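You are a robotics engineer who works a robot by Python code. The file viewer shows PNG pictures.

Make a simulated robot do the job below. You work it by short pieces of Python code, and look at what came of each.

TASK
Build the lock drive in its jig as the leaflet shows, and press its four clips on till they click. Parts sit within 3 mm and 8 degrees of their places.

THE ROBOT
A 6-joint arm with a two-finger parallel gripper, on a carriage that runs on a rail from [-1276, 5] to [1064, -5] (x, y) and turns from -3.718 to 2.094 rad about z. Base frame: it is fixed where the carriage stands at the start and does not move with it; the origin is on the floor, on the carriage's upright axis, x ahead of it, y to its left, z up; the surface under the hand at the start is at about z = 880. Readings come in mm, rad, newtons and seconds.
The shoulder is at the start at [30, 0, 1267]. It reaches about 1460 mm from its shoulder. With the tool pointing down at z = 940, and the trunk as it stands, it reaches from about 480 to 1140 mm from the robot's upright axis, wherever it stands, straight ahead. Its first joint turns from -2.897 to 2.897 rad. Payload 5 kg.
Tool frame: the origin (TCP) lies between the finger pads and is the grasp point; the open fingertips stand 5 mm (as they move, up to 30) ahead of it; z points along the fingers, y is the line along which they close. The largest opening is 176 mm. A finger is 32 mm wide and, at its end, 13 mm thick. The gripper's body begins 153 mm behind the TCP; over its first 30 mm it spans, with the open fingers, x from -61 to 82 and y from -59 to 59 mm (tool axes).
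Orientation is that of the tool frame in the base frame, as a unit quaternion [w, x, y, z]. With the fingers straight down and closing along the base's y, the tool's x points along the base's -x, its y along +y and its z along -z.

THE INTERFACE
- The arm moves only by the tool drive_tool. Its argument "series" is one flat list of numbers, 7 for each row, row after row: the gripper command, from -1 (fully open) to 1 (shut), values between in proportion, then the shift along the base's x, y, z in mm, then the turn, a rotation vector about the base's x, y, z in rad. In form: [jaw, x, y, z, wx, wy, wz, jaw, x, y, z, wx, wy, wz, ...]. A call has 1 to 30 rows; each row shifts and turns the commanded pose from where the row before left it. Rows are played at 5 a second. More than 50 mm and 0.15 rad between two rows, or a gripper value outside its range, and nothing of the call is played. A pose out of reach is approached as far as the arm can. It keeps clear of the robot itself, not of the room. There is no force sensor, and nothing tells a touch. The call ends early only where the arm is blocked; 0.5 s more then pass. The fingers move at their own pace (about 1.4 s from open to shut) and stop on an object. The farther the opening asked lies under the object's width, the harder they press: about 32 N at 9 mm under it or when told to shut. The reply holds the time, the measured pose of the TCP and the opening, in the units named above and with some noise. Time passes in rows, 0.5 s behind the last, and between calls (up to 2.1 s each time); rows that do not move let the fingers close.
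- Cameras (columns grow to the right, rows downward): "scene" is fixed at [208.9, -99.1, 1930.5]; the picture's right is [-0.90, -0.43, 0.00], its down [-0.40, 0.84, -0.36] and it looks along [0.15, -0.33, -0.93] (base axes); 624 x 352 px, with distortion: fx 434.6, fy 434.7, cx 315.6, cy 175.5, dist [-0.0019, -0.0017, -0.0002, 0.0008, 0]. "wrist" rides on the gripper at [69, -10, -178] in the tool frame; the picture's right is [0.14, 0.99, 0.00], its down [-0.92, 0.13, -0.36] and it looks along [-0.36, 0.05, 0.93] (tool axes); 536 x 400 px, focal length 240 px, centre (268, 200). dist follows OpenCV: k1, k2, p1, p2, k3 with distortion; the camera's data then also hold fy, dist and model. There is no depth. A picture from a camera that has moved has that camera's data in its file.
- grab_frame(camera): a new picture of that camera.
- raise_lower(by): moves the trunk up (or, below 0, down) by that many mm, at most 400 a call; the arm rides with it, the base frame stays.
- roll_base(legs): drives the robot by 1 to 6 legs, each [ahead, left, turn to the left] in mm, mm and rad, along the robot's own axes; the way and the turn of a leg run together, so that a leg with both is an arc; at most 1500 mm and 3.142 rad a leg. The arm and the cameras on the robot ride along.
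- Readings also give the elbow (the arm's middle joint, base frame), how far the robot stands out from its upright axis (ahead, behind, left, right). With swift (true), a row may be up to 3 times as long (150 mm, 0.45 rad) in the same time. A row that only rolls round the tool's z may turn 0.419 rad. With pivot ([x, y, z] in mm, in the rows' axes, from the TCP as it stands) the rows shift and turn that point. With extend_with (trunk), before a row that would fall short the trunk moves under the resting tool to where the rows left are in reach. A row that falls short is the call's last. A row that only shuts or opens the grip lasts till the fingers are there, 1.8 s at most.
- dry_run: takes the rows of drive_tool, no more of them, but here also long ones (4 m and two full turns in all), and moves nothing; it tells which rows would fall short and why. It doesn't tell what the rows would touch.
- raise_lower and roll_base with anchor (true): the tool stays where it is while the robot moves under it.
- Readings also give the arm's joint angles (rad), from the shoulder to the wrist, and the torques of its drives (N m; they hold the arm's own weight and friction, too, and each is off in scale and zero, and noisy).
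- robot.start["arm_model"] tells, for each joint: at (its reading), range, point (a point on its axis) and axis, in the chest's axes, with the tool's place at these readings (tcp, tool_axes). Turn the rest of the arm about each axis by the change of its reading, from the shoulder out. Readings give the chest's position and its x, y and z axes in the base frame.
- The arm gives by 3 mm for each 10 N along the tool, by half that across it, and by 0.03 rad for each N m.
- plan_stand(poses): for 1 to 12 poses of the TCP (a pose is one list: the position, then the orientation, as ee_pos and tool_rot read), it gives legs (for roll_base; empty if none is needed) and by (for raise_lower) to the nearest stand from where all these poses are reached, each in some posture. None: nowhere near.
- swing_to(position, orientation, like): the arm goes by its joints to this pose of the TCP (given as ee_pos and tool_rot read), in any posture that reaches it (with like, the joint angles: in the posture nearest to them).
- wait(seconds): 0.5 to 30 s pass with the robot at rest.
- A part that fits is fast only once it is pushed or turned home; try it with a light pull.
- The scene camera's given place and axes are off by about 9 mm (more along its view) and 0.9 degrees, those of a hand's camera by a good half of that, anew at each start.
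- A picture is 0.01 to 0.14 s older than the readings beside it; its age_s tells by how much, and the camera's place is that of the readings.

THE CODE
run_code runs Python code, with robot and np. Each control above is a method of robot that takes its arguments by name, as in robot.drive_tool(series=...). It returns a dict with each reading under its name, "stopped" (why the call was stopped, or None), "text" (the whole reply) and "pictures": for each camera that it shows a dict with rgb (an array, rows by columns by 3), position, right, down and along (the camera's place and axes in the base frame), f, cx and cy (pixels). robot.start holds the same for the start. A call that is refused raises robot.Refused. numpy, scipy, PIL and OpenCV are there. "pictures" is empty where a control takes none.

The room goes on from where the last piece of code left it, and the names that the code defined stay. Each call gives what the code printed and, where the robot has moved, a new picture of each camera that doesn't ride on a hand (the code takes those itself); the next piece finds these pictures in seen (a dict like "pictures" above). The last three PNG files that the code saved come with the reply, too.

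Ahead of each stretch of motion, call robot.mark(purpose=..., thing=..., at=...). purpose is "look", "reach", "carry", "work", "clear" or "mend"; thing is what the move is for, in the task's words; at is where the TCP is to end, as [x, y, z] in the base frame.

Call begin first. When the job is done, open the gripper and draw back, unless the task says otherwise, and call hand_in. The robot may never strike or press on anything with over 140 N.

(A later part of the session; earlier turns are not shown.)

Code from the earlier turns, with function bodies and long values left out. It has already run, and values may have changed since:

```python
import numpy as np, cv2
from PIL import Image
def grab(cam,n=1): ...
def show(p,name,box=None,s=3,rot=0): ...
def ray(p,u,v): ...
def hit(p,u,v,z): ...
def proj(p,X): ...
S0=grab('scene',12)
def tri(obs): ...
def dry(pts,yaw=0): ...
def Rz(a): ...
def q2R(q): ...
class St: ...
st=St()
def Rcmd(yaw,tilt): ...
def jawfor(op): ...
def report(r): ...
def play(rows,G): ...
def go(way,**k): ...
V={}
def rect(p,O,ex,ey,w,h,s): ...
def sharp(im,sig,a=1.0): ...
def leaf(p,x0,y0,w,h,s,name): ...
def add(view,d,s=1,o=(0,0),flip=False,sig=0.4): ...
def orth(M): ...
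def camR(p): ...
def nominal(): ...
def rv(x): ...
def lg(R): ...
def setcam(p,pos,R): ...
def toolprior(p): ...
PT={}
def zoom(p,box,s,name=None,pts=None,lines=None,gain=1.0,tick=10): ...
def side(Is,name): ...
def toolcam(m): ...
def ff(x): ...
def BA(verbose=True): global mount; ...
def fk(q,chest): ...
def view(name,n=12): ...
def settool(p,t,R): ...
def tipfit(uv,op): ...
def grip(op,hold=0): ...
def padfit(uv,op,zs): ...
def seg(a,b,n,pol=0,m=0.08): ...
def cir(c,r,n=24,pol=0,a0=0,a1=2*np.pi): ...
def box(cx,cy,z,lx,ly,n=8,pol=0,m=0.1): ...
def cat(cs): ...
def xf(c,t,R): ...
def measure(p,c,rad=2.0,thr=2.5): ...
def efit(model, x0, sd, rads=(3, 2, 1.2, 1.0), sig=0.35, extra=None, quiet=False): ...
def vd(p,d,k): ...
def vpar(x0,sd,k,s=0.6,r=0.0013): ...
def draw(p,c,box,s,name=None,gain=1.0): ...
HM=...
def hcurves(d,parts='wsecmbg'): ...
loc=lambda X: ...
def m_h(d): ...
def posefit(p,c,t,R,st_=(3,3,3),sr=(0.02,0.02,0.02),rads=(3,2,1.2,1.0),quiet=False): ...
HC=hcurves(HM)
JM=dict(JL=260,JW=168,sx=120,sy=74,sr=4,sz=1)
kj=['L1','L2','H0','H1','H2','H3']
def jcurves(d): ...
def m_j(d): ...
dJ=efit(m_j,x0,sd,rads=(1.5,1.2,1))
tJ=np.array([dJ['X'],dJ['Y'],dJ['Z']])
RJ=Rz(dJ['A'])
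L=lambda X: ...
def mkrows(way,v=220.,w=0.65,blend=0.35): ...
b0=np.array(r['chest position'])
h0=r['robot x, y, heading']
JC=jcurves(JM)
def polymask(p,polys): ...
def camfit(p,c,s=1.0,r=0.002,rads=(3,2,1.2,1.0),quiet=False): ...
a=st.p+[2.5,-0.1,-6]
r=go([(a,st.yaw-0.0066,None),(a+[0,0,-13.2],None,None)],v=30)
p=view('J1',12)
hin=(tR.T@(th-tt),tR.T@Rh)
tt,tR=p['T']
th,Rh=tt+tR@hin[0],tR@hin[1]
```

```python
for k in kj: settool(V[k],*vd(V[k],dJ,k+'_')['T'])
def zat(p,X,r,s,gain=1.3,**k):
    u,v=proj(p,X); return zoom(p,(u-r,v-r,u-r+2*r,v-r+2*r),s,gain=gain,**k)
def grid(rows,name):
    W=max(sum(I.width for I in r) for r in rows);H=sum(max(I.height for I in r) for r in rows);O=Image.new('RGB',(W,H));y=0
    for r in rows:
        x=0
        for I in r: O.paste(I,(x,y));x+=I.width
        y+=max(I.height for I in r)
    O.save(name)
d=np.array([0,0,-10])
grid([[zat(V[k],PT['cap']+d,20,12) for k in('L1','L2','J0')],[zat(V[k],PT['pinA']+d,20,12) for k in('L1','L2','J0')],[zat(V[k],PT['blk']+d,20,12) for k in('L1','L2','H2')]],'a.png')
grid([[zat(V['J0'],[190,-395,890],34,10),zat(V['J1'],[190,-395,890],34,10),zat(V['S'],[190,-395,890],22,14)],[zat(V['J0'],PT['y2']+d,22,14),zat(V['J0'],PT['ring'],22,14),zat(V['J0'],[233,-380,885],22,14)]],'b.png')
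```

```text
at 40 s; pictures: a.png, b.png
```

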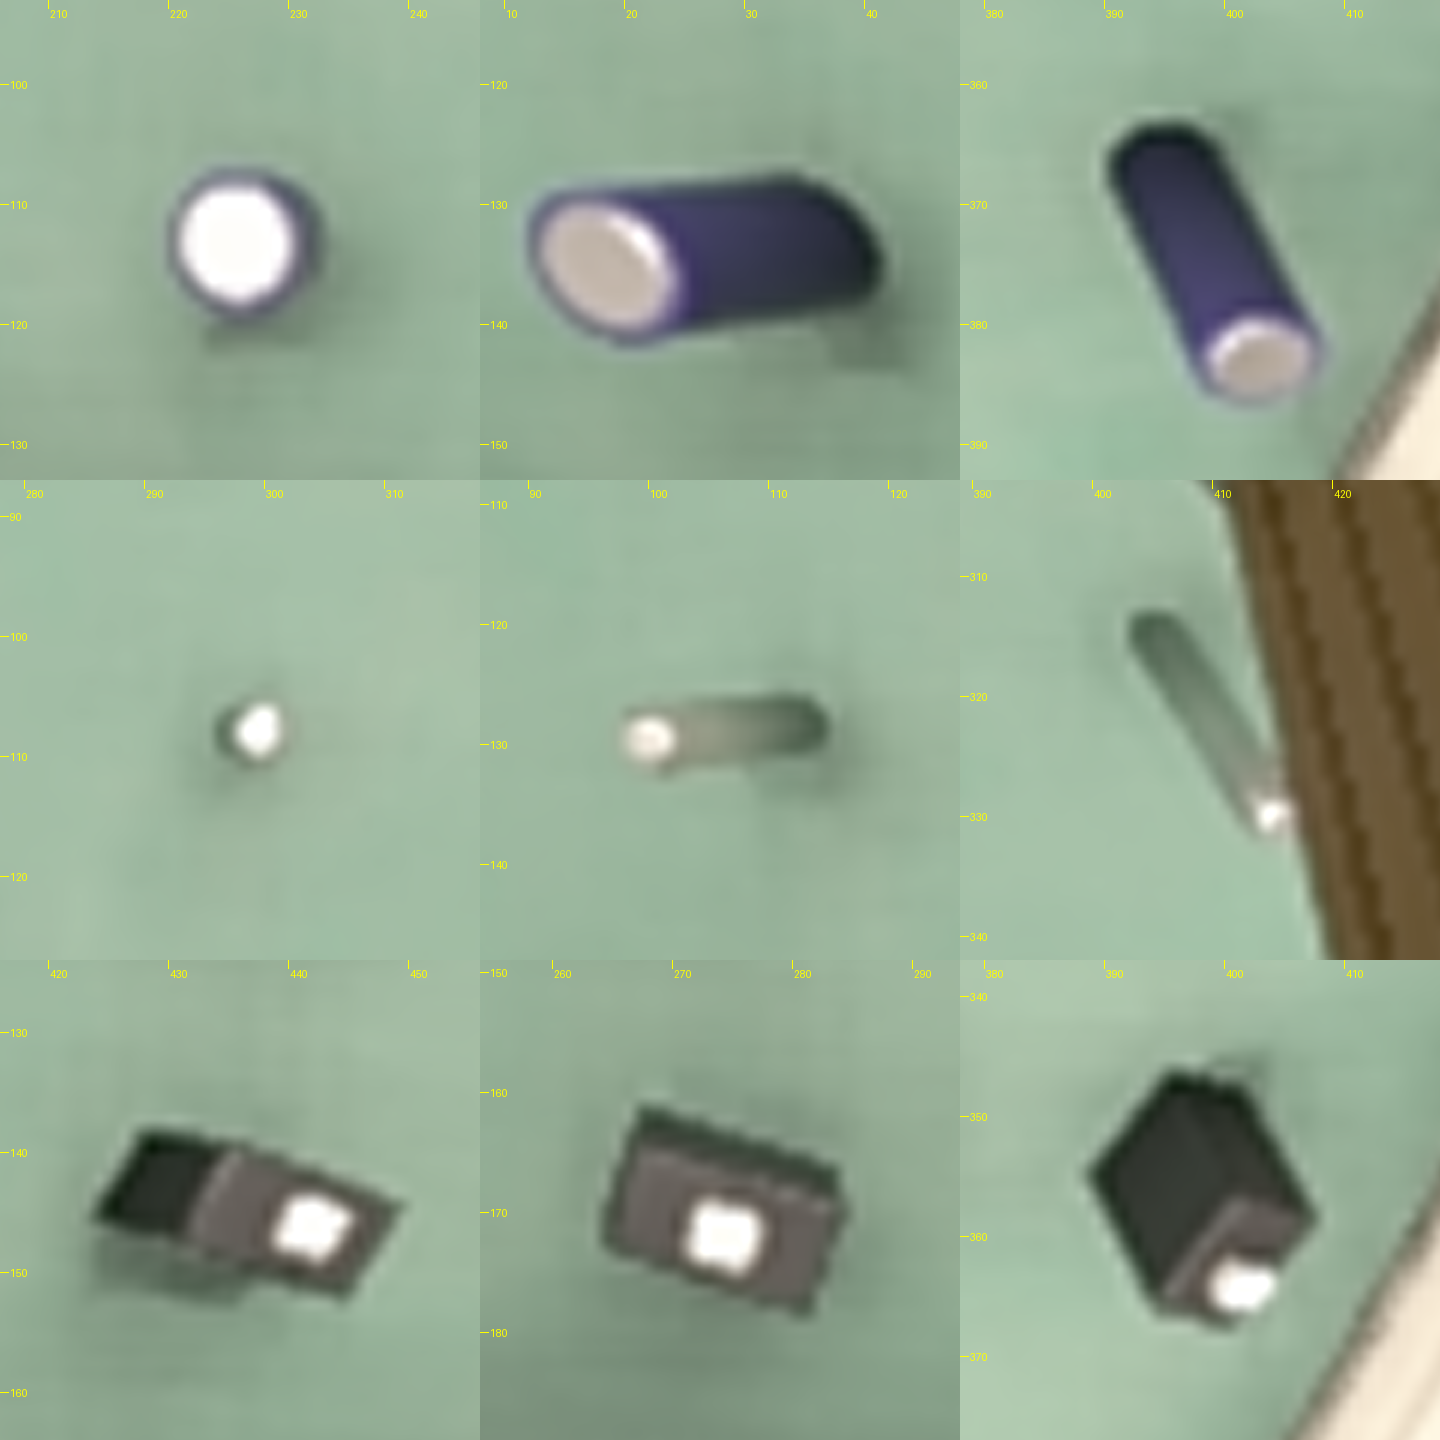

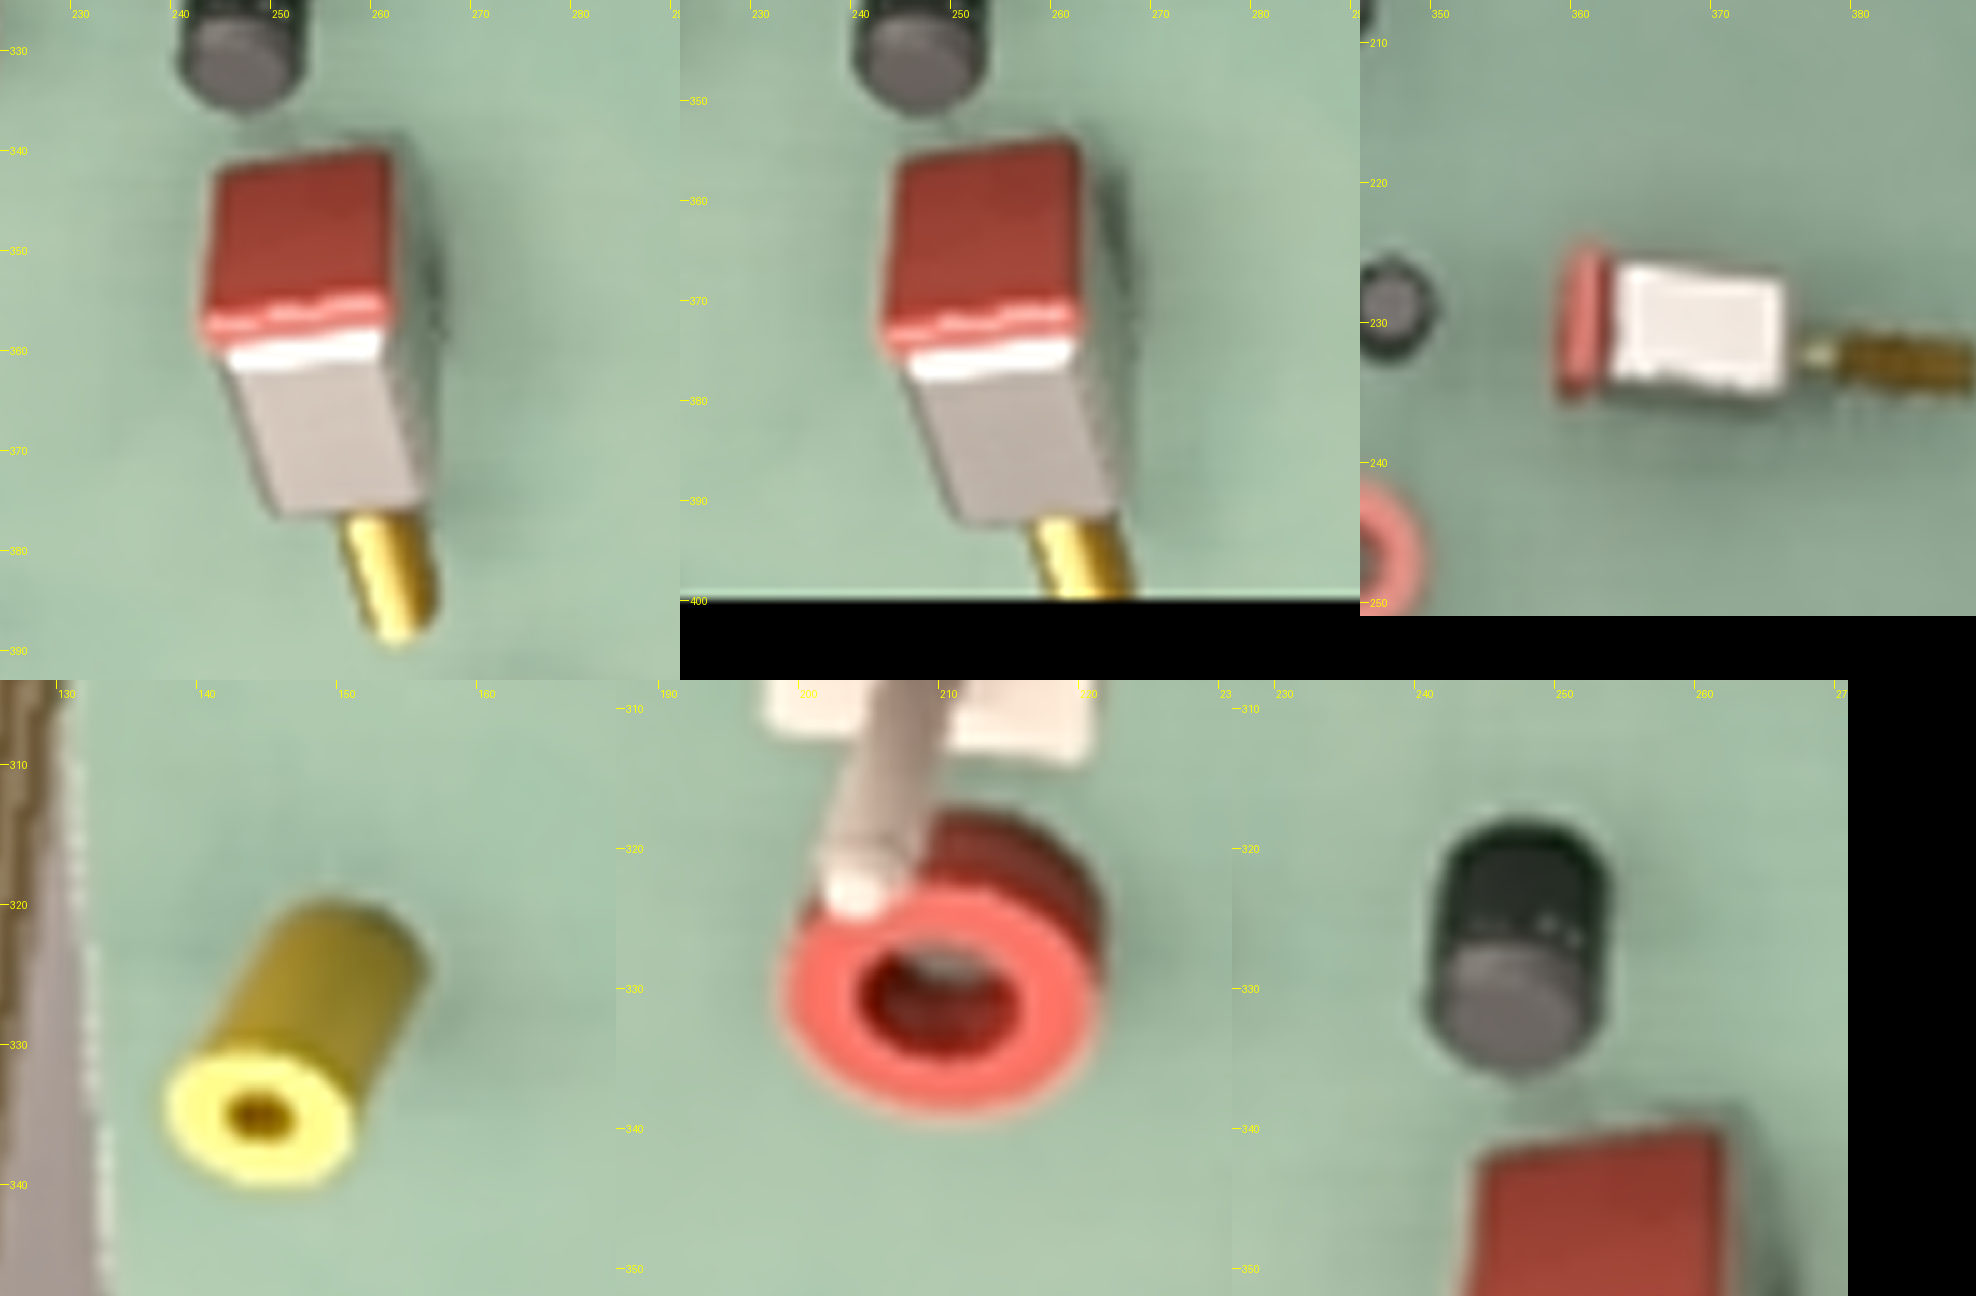

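```python
def cyl(p,c,r,z0,z1,R=np.eye(3),n=16,top=True,bot=True,ns=8):
    # axis along R[:,2] through c; z0,z1 along it. silhouette only
    c=np.array(c,float); e=R.T@(p['position']-c); dd=np.hypot(e[0],e[1]); a=np.arctan2(e[1],e[0]); b=np.arccos(min(r/dd,0.999))
    cs=[seg([r*np.cos(a+s*b),r*np.sin(a+s*b),z0],[r*np.cos(a+s*b),r*np.sin(a+s*b),z1],ns) for s in(1,-1)]
    if bot: cs.append(cir([0,0,z0],r,n,0,a-b,a+b))
    if top: cs.append(cir([0,0,z1],r,n,0,a+b,a+2*np.pi-b))
    return xf(cat(cs),c,R)
def cylfit(name,xy,r,z1,vs,z0=878.,ri=None):
    x0=dict(x=xy[0],y=xy[1],r=r,z0=z0,z1=z1,ri=ri or 0); sd=dict(x=2,y=2,r=1.5,z0=4,z1=3,ri=1 if ri else 0)
    def m(d):
        o=[]
        for k in vs:
            c=cyl(V[k],[d['x'],d['y'],0],d['r'],d['z0'],d['z1'])
            if ri: c=cat([c,cir([d['x'],d['y'],d['z1']],d['ri'],14,-1)])
            o.append((V[k],c))
        return o
    print(name,end=' '); d=efit(m,x0,sd,rads=(3,2,1.5,1.2)); return d,[zat(p,[d['x'],d['y'],(d['z0']+d['z1'])/2],20,8,pts=proj(p,c[0])) for p,c in m(d)]
for k in('J0','J1'): V[k].pop('mask',None)
o1=cylfit('cap',PT['cap'],7,897,['L1','L2','J0','H1','start'],z0=873)
o2=cylfit('pinA',PT['pinA'],2.5,898,['L1','L2','J0','H1'],z0=873)
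o3=cylfit('y2',PT['y2'],8,891,['J0','J1','H0','H1','start'],ri=3,z0=873)
o4=cylfit('clip',[233,-380],8,888,['J0','J1','H0','H1','S'],z0=873)
o5=cylfit('pinB',PT['pinB'],2.5,899,['H1','H2','H3','S'],z0=873)
grid([o[1] for o in(o1,o2,o3,o4,o5)],'a.png')
```

```text
cap n 224 / 240 mad 0.257 x=186.95(0.11) y=-583.53(0.07) r=6.28(0.06) z0=878.16(0.15) z1=898.05(0.17)
pinA n 192 / 192 mad 0.25 x=277.71(0.10) y=-565.43(0.07) r=2.67(0.06) z0=877.98(0.18) z1=898.06(0.17)
y2 n 309 / 310 mad 0.176 x=215.96(0.13) y=-256.87(0.07) r=7.32(0.06) z0=877.35(0.14) z1=893.42(0.11) ri=2.68(0.10)
clip n 240 / 240 mad 0.137 x=235.43(0.17) y=-376.94(0.05) r=7.64(0.06) z0=876.86(0.18) z1=889.69(0.17)
pinB n 185 / 192 mad 0.205 x=562.77(0.15) y=-387.52(0.06) r=2.95(0.06) z0=878.83(0.22) z1=897.77(0.25)
at 40 s; pictures: a.png
```

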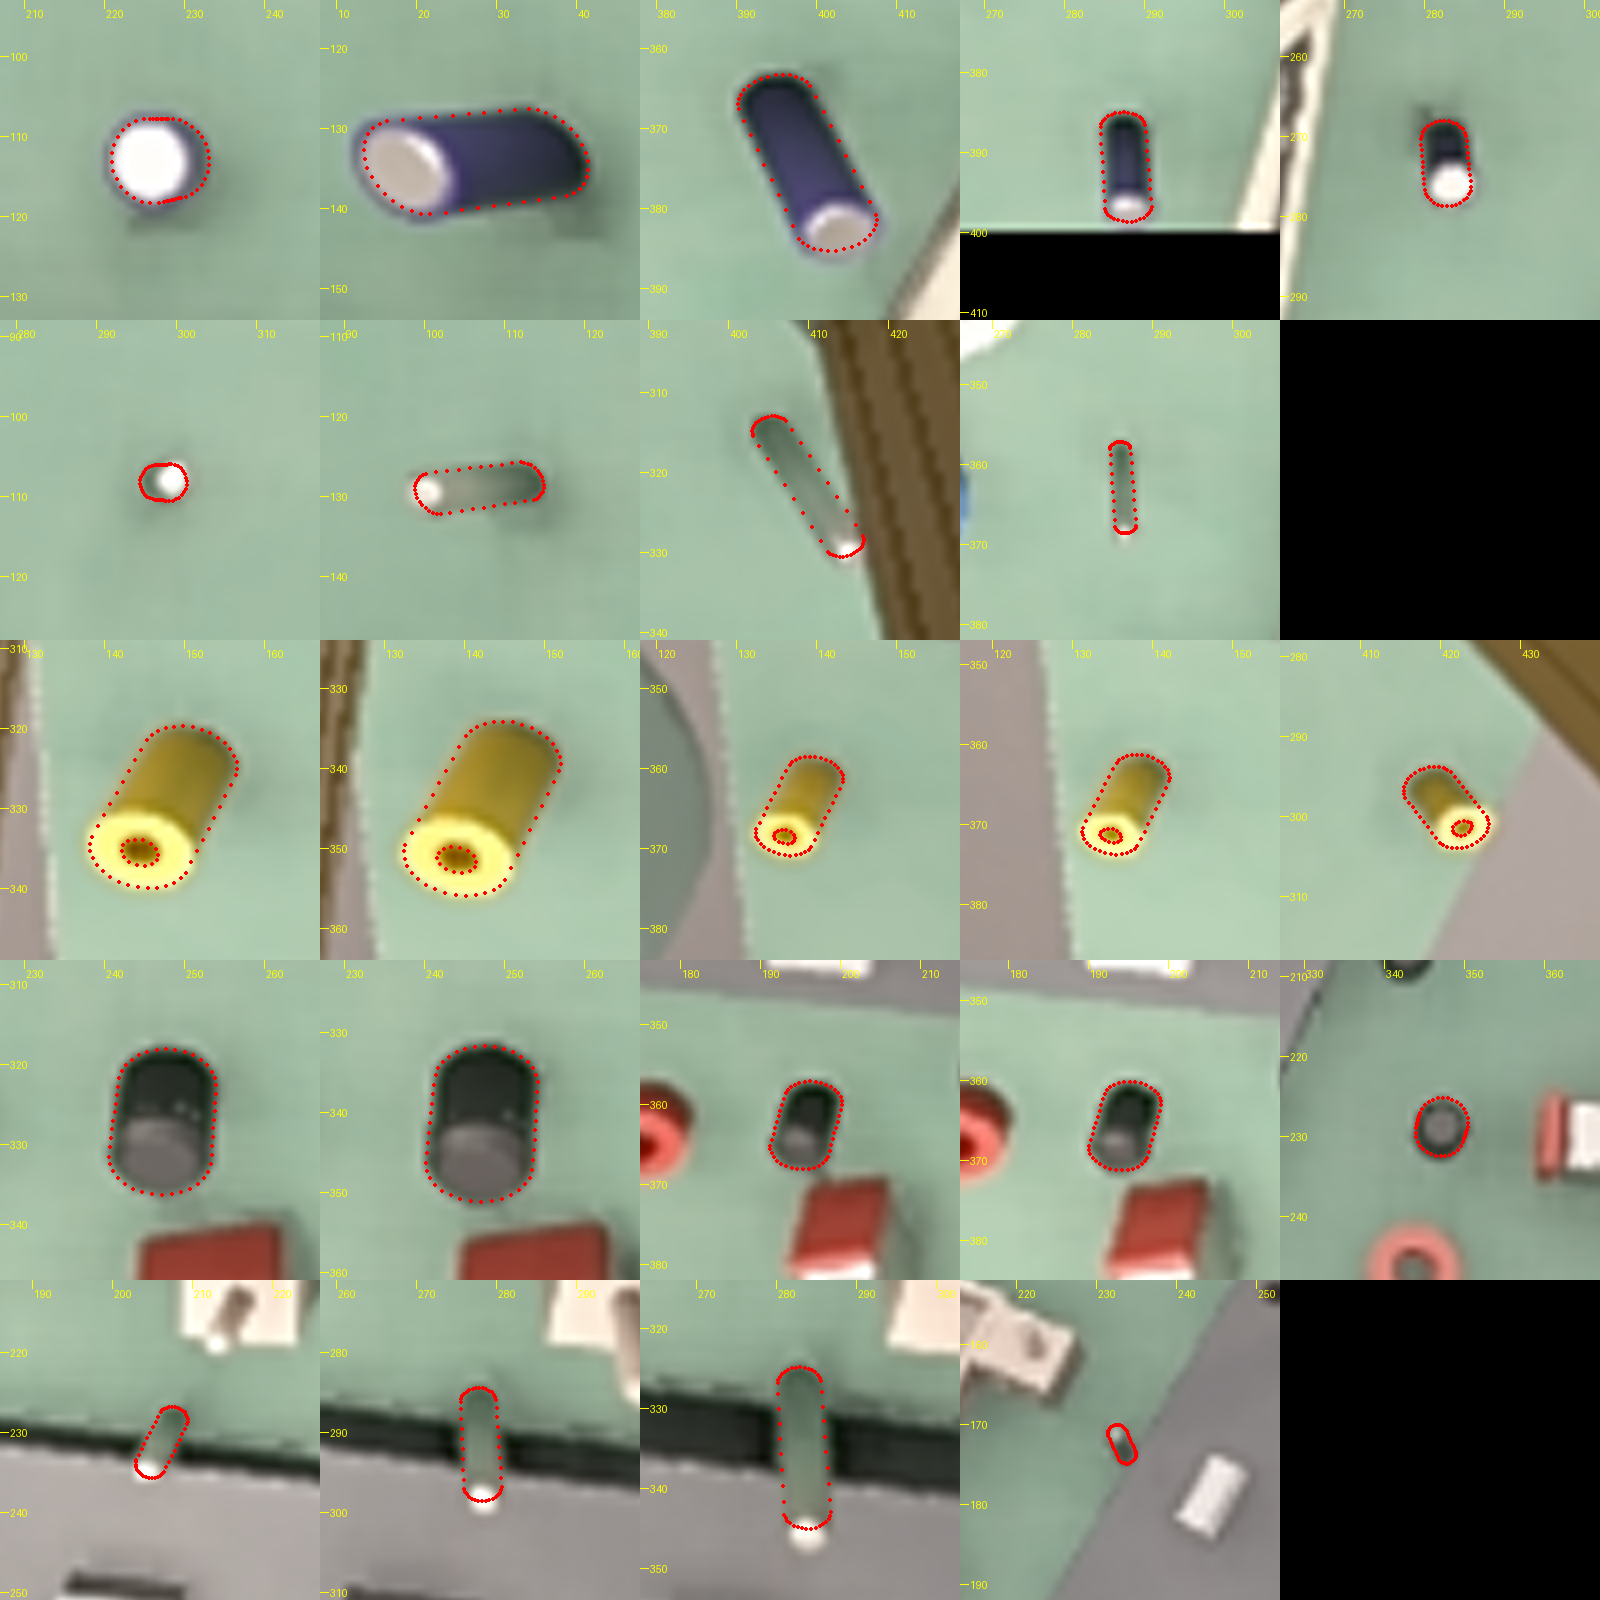

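```python
def hview(p,t,R):
    # the same picture with the camera given in the housing's frame
    measure(p,seg([0,0,0],[1,0,0],2)); q=dict(p); q.pop('mask',None); setcam(q,R.T@(p['position']-t),R.T@camR(p)); return q
HV={}
for k in('H0','H1','H2','H3'):
    HV[k]=hview(V[k],*posefit(V[k],HC,np.array([712.5,-353.1,878.5]),Rz(0.033),sr=(0.002,0.002,0.01),quiet=True))
for k in('J0','J1'):
    tt,tR=V[k]['T']; HV[k]=hview(V[k],*posefit(V[k],HC,tt+tR@hin[0],tR@hin[1],sr=(0.002,0.002,0.01),quiet=True))
HV['S']=hview(S0,*posefit(S0,hcurves(HM,'we'),np.array([712.5,-353.1,878.5]),Rz(0.033),st_=(2,2,0.3),sr=(0.002,0.002,0.01),rads=(1.5,1,1)))
def m(d):
    o=[]
    for k in('H1','H2','H3','J0','J1'):
        p=HV[k]; c=[seg([-91,-45,d['zf']],[-91,45,d['zf']],20)]
        if k!='H1': c+=[seg([-70,-56,d['zf']],[70,-56,d['zf']],20),cir([-39,-12,d['zf']],7.78,10,0,-1,1)]
        c+=[seg([-70,56,d['zf']],[30,56,d['zf']],20)]
        if k in('H3','J0','J1'): c+=[seg([100,-35,d['zb']],[120,-35,d['zb']],10)]
        if k=='H1': c+=[seg([100,35,d['zb']],[120,35,d['zb']],10)]
        o.append((p,cat(c)))
    return o
d=efit(m,dict(zf=4,zb=0),dict(zf=3,zb=3),rads=(2,1.5,1))
V.update({'h'+k:v for k,v in HV.items()})
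vs=['hH1','hH2','hH3','hJ1']
o1=cylfit('q1',(-76,16),2.3,16,vs,z0=4); o2=cylfit('q2',(-76,-38),2.3,16,vs,z0=4)
os_=[cylfit('post',(a*113,b*46),3,37,vs if (a,b)!=(-1,1) else vs[1:],z0=19) for a in(1,-1) for b in(1,-1)]
grid([o[1] for o in[o1,o2]+os_],'a.png')
```

```text
n 237 / 240 mad 0.063 x=-0.38(0.18) y=1.09(0.11) z=0.07(0.29) a=-0.0004(0.0018) b=-0.0013(0.0015) c=-0.0017(0.0011)
n 356 / 360 mad 0.113 zf=3.83(0.05) zb=-0.15(0.17)
q1 n 192 / 192 mad 0.187 x=-73.67(0.17) y=15.94(0.04) r=2.74(0.05) z0=4.15(0.29) z1=16.19(0.27)
q2 n 192 / 192 mad 0.173 x=-73.95(0.15) y=-37.99(0.06) r=2.79(0.05) z0=3.63(0.25) z1=15.95(0.24)
post n 170 / 192 mad 0.082 x=113.03(0.08) y=45.94(0.06) r=2.98(0.03) z0=19.56(0.33) z1=37.50(0.31)
post n 182 / 192 mad 0.142 x=113.07(0.05) y=-46.07(0.05) r=3.03(0.03) z0=19.29(0.21) z1=37.97(0.19)
post n 143 / 144 mad 0.118 x=-112.83(0.47) y=45.92(0.09) r=2.70(0.05) z0=19.62(0.49) z1=38.49(0.45)
post n 192 / 192 mad 0.146 x=-112.91(0.16) y=-45.98(0.06) r=2.73(0.05) z0=19.52(0.20) z1=38.16(0.18)
at 40 s; pictures: a.png
```

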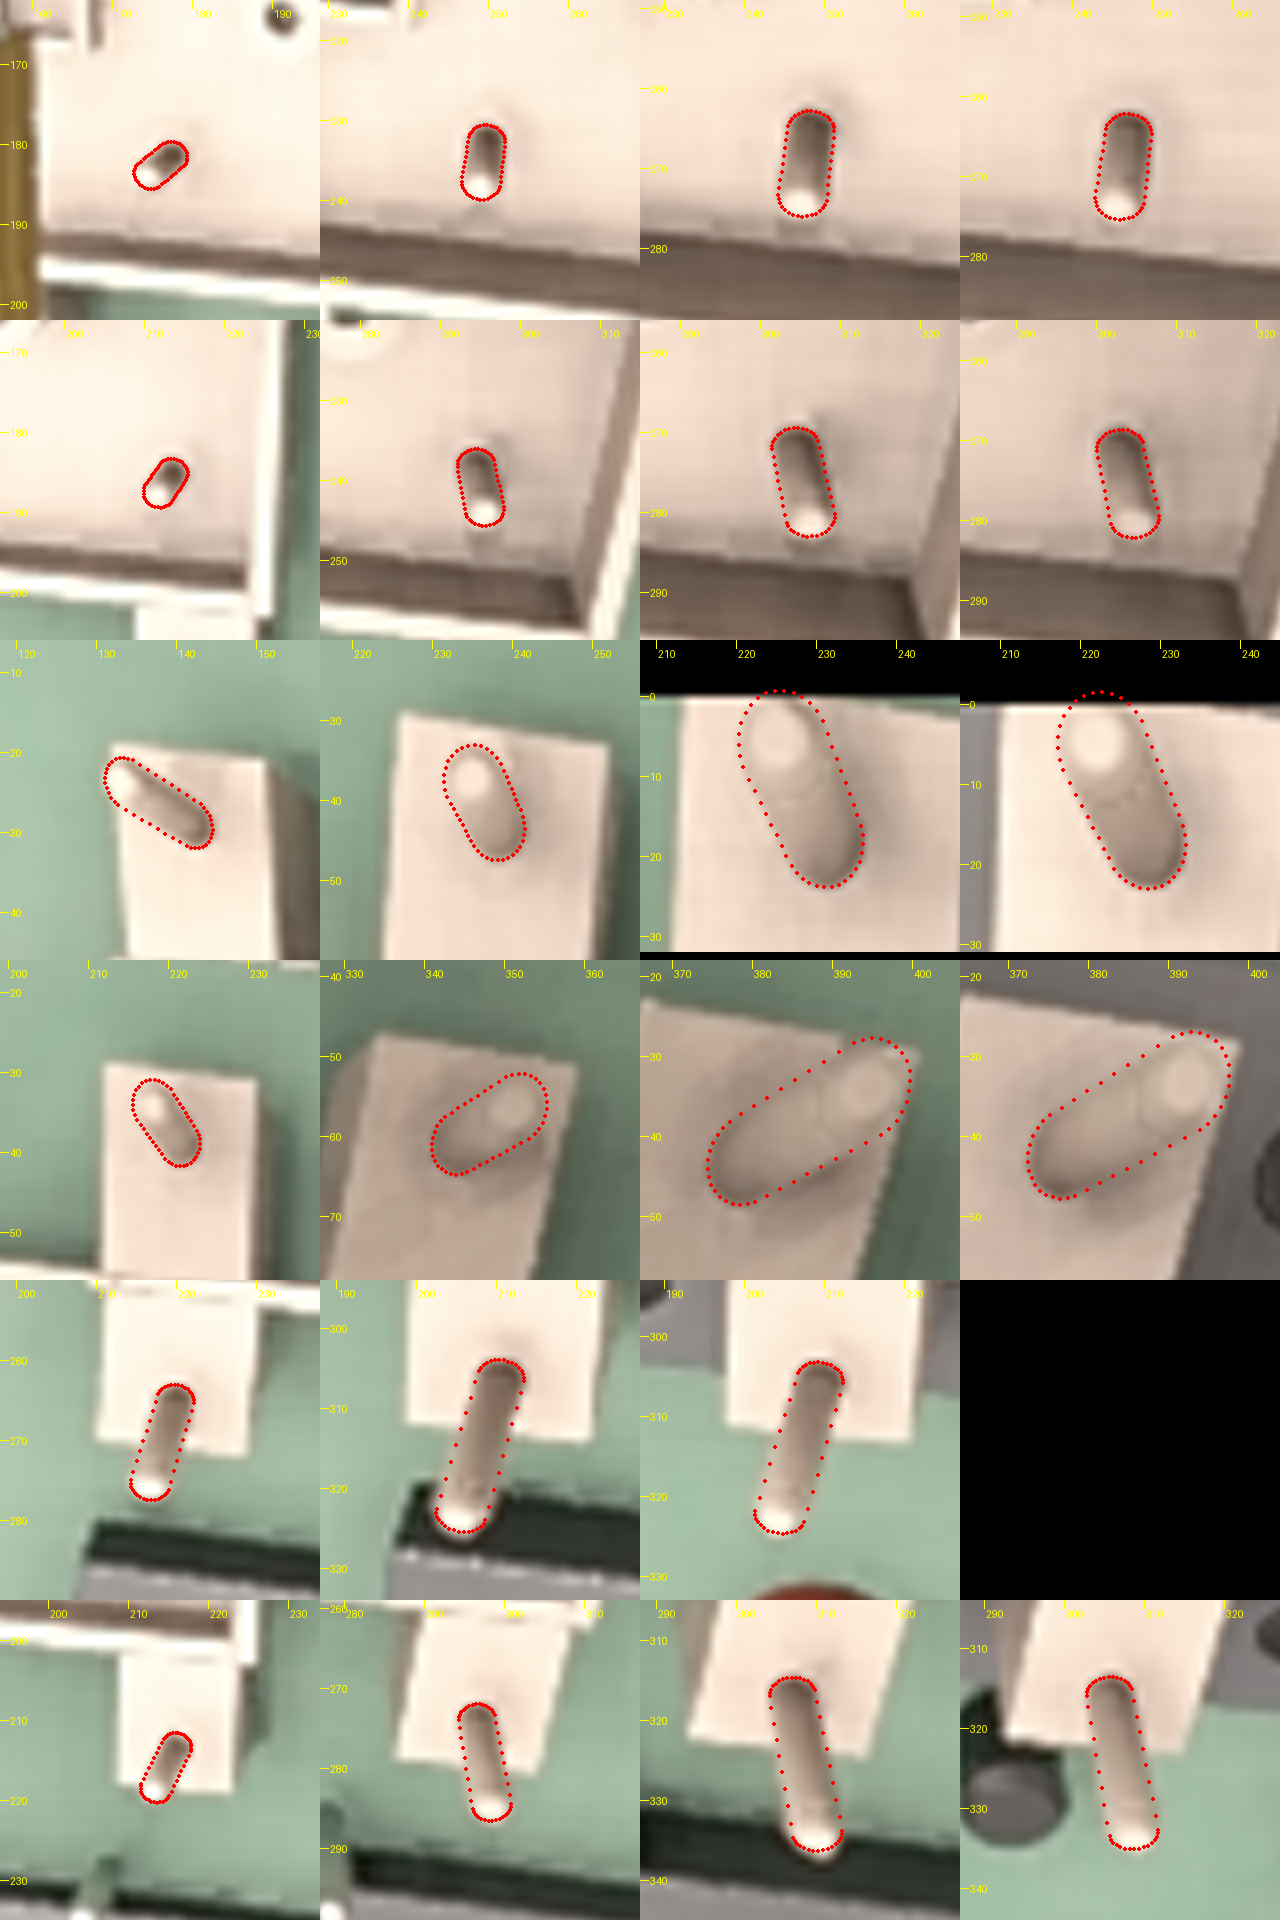

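```python
robot.mark(purpose='clear',thing='housing',at=[424,-382,975])
r=grip(142)
r=go([(st.p+[0,0,62],None,None)],v=170,blend=0.25)
p=view('J2',12)
th,Rh=posefit(p,HC,tJ+[0,0,0.5],RJ,sr=(0.002,0.002,0.01)); print(th,lg(Rh))
robot.mark(purpose='reach',thing='capacitor',at=[187,-583.5,922])
r=go([((205,-568,985),-np.pi,28),((187,-583.5,970),None,28),((187,-583.5,948),None,None,dict(v=120))])
p=view('C0',12); zoom(p,(60,0,476,400),4,'a.png',tick=20)
zoom(V['J2'],(60,0,476,400),4,'b.png',tick=20)
```

```text
t 40.6 pos [425.5, -382.2, 914.2] err [-0.5 -0.1  1.4] rot err [ 0.006  -0.004   0.0056] open 141.7 stopped None
t 42.0 pos [423.4, -380.8, 974.8] err [-2.6  1.3  0. ] rot err [ 0.006  -0.004   0.0056] open 141.7 stopped None
J2 mean err [-1.7  1.   0.9] [ 0.0062 -0.0041  0.0052] torq [1.8, -77.79, 1.3, -12.47, 1.06, 0.69, 0.94]
n 491 / 494 mad 0.1 x=-0.13(0.03) y=2.49(0.03) z=0.06(0.08) a=0.0002(0.0015) b=-0.0001(0.0010) c=-0.0019(0.0004)
[ 423.45709264 -379.49401419  889.72329659] [ 0.00018086 -0.00014345 -0.00388763]
t 44.5 pos [185.3, -584.6, 949.5] err [-1.7 -1.1  1.5] rot err [ 0.004 -0.002  0.004] open 27.9 stopped None
C0 mean err [-1.5 -0.8  2. ] [ 0.0038 -0.0033  0.0049] torq [2.39, -112.19, 0.7, -23.3, 0.97, 0.66, 0.74]
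at 44 s; pictures: scene, a.png, b.png
```

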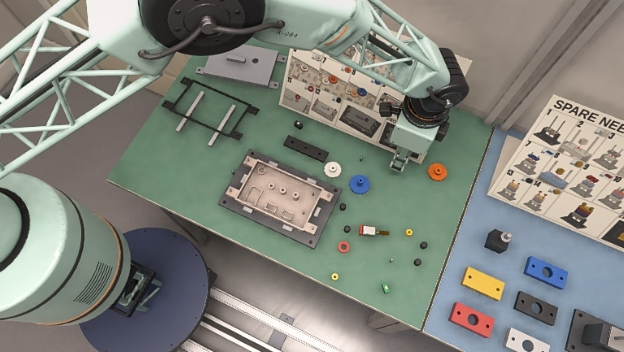

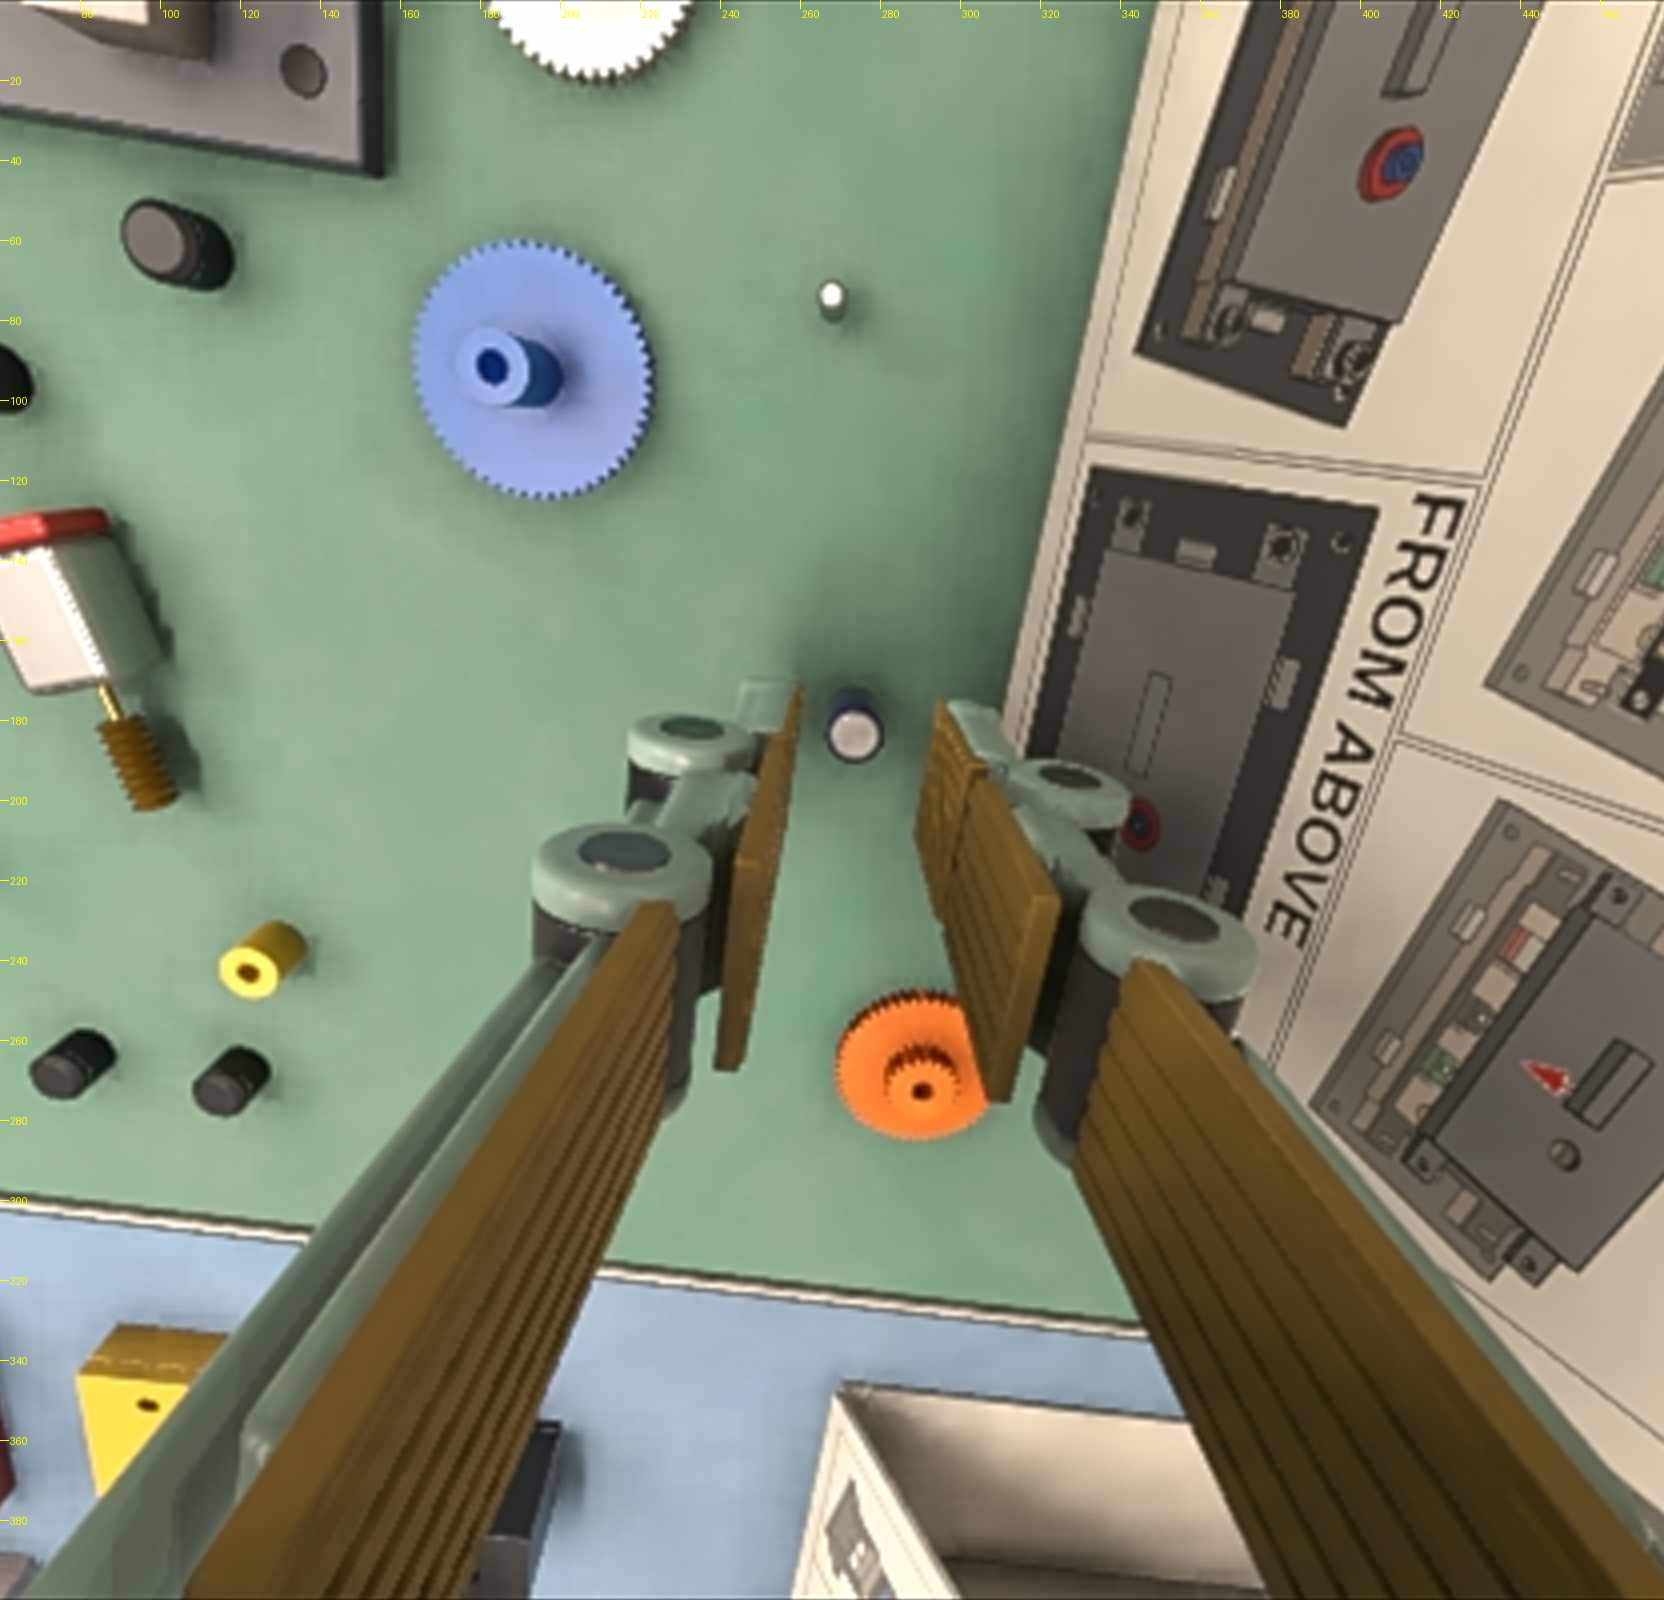

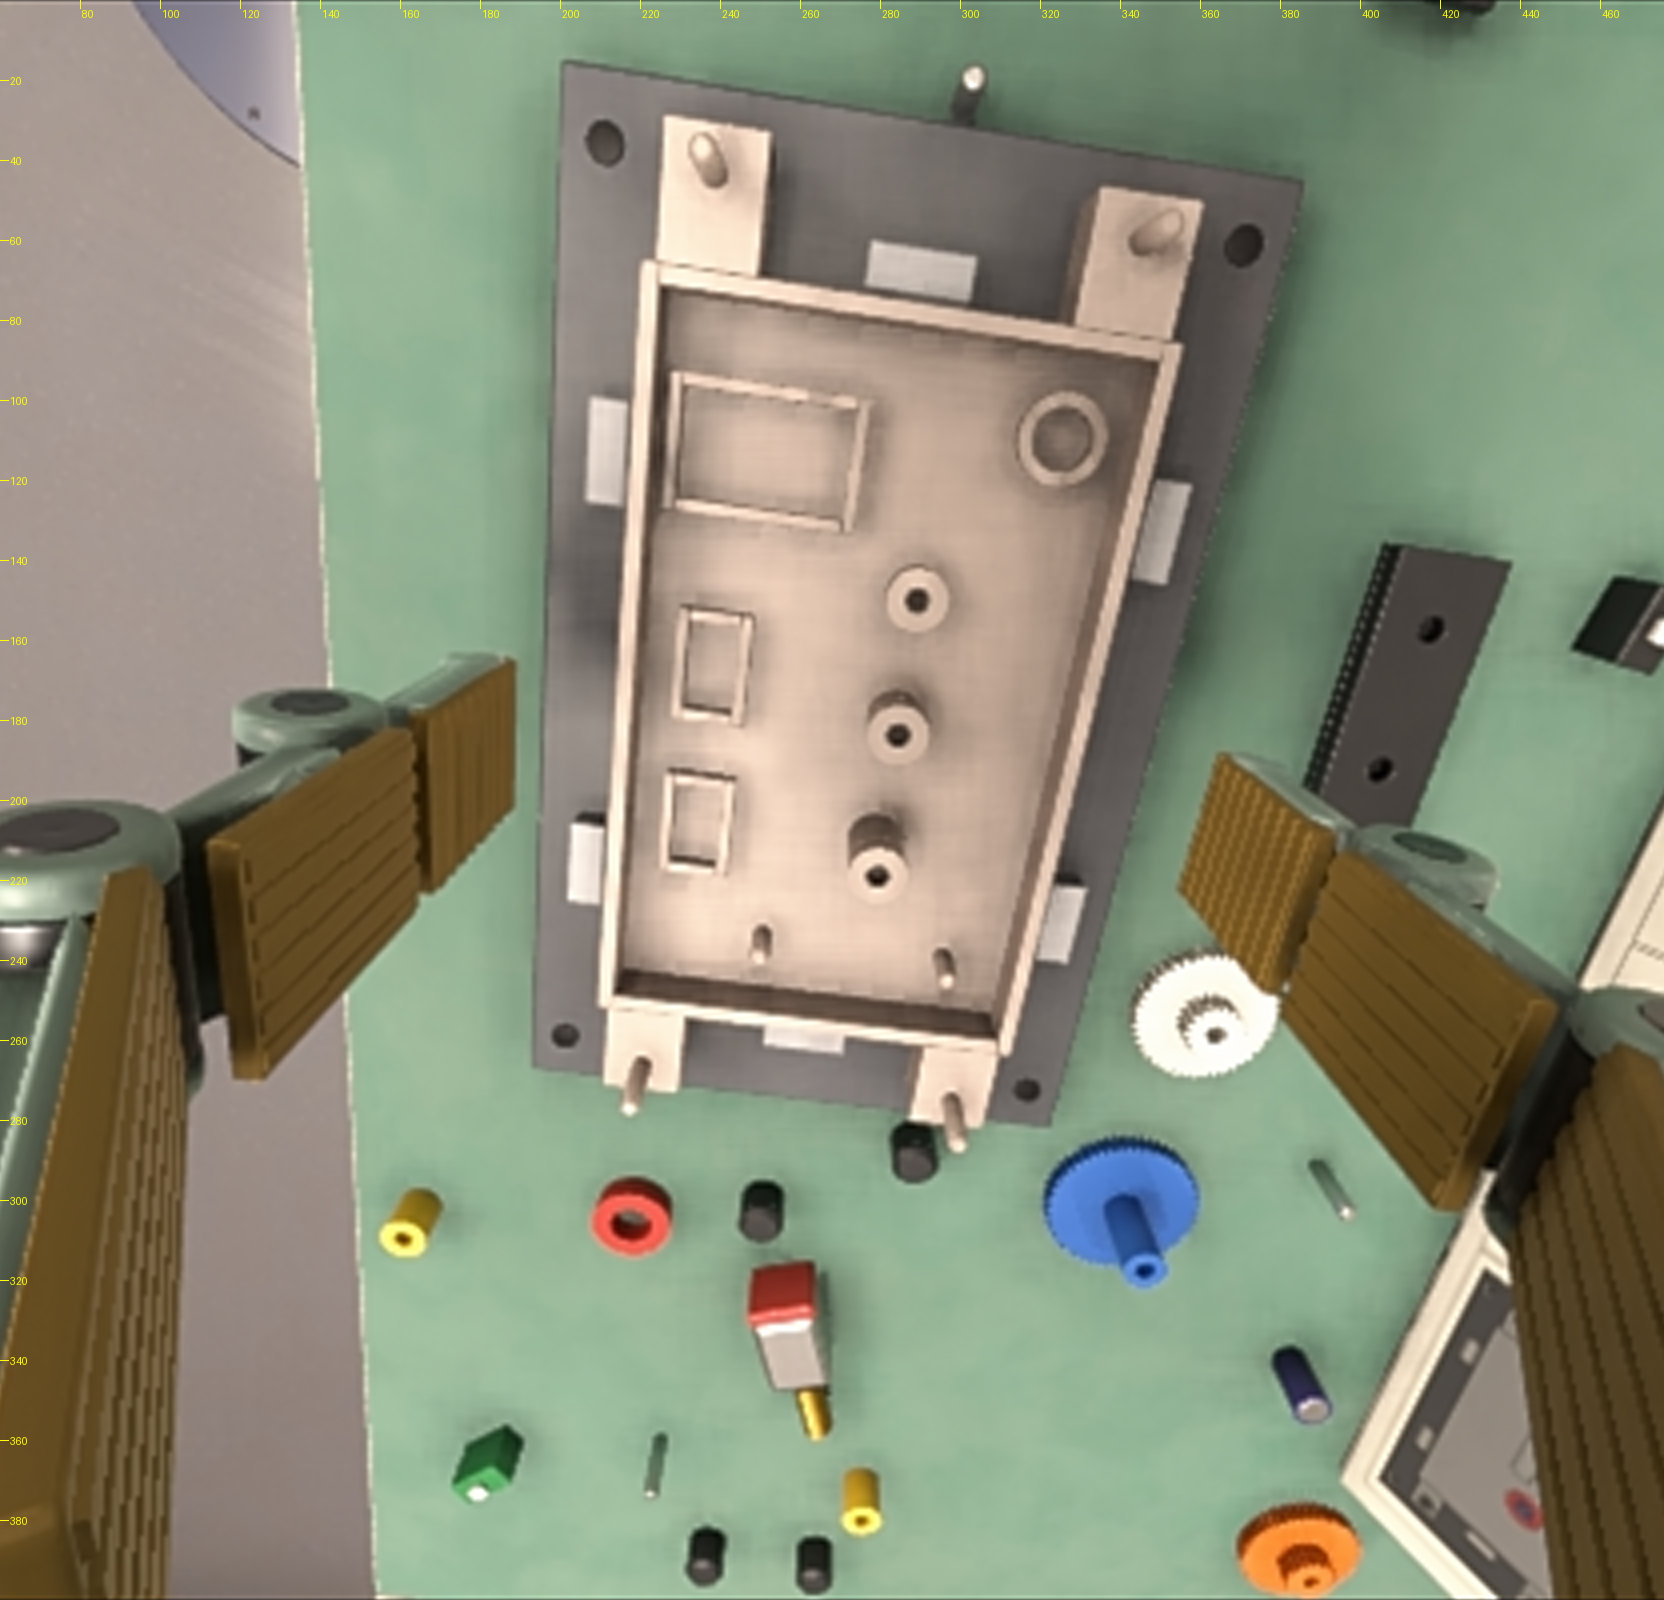

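```python
p=V['J2']; camfit(p,xf(JC,tJ,RJ),1.0,0.002)
tH,RH=posefit(p,HC,tJ+[0,0,0.5],RJ,sr=(0.002,0.002,0.01)); print(tH-tJ,lg(RH@RJ.T))
t,R=fk(p['q'],np.array(p['r']['chest position'])); print('fk-vis',t-p['T'][0],lg(R@p['T'][1].T),'ee-vis',p['tp']-p['T'][0],lg(p['tR']@p['T'][1].T))
p=V['C0']
zoom(p,(235,160,325,240),20,'a.png',gain=1.4,tick=5)
o=cylfit('cap',(187,-583.5),6.5,898,['C0'])
print(p['T'][0])
```

```text
n 172 / 176 mad 0.243 x=0.90(0.19) y=-1.53(0.17) z=0.90(0.12) a=-0.0008(0.0014) b=-0.0027(0.0013) c=0.0016(0.0005)
n 491 / 494 mad 0.102 x=1.00(0.03) y=0.89(0.03) z=0.94(0.08) a=-0.0002(0.0015) b=-0.0020(0.0010) c=-0.0004(0.0004)
[0.99656253 0.89094014 1.44413682] [-0.00020687 -0.00198759 -0.0003768 ]
fk-vis [-1.61043999  1.19046561 -0.41435182] [ 0.00081018  0.00224353 -0.00095654] ee-vis [-1.83331145  1.7896322  -1.76799846] [ 0.00064065  0.00276431 -0.00122727]
cap n 47 / 48 mad 0.14 x=185.25(0.66) y=-582.81(0.16) r=5.50(0.12) z0=874.93(2.52) z1=900.93(2.21)
[ 185.4747579  -584.25703502  950.01596695]
at 44 s; pictures: a.png
```

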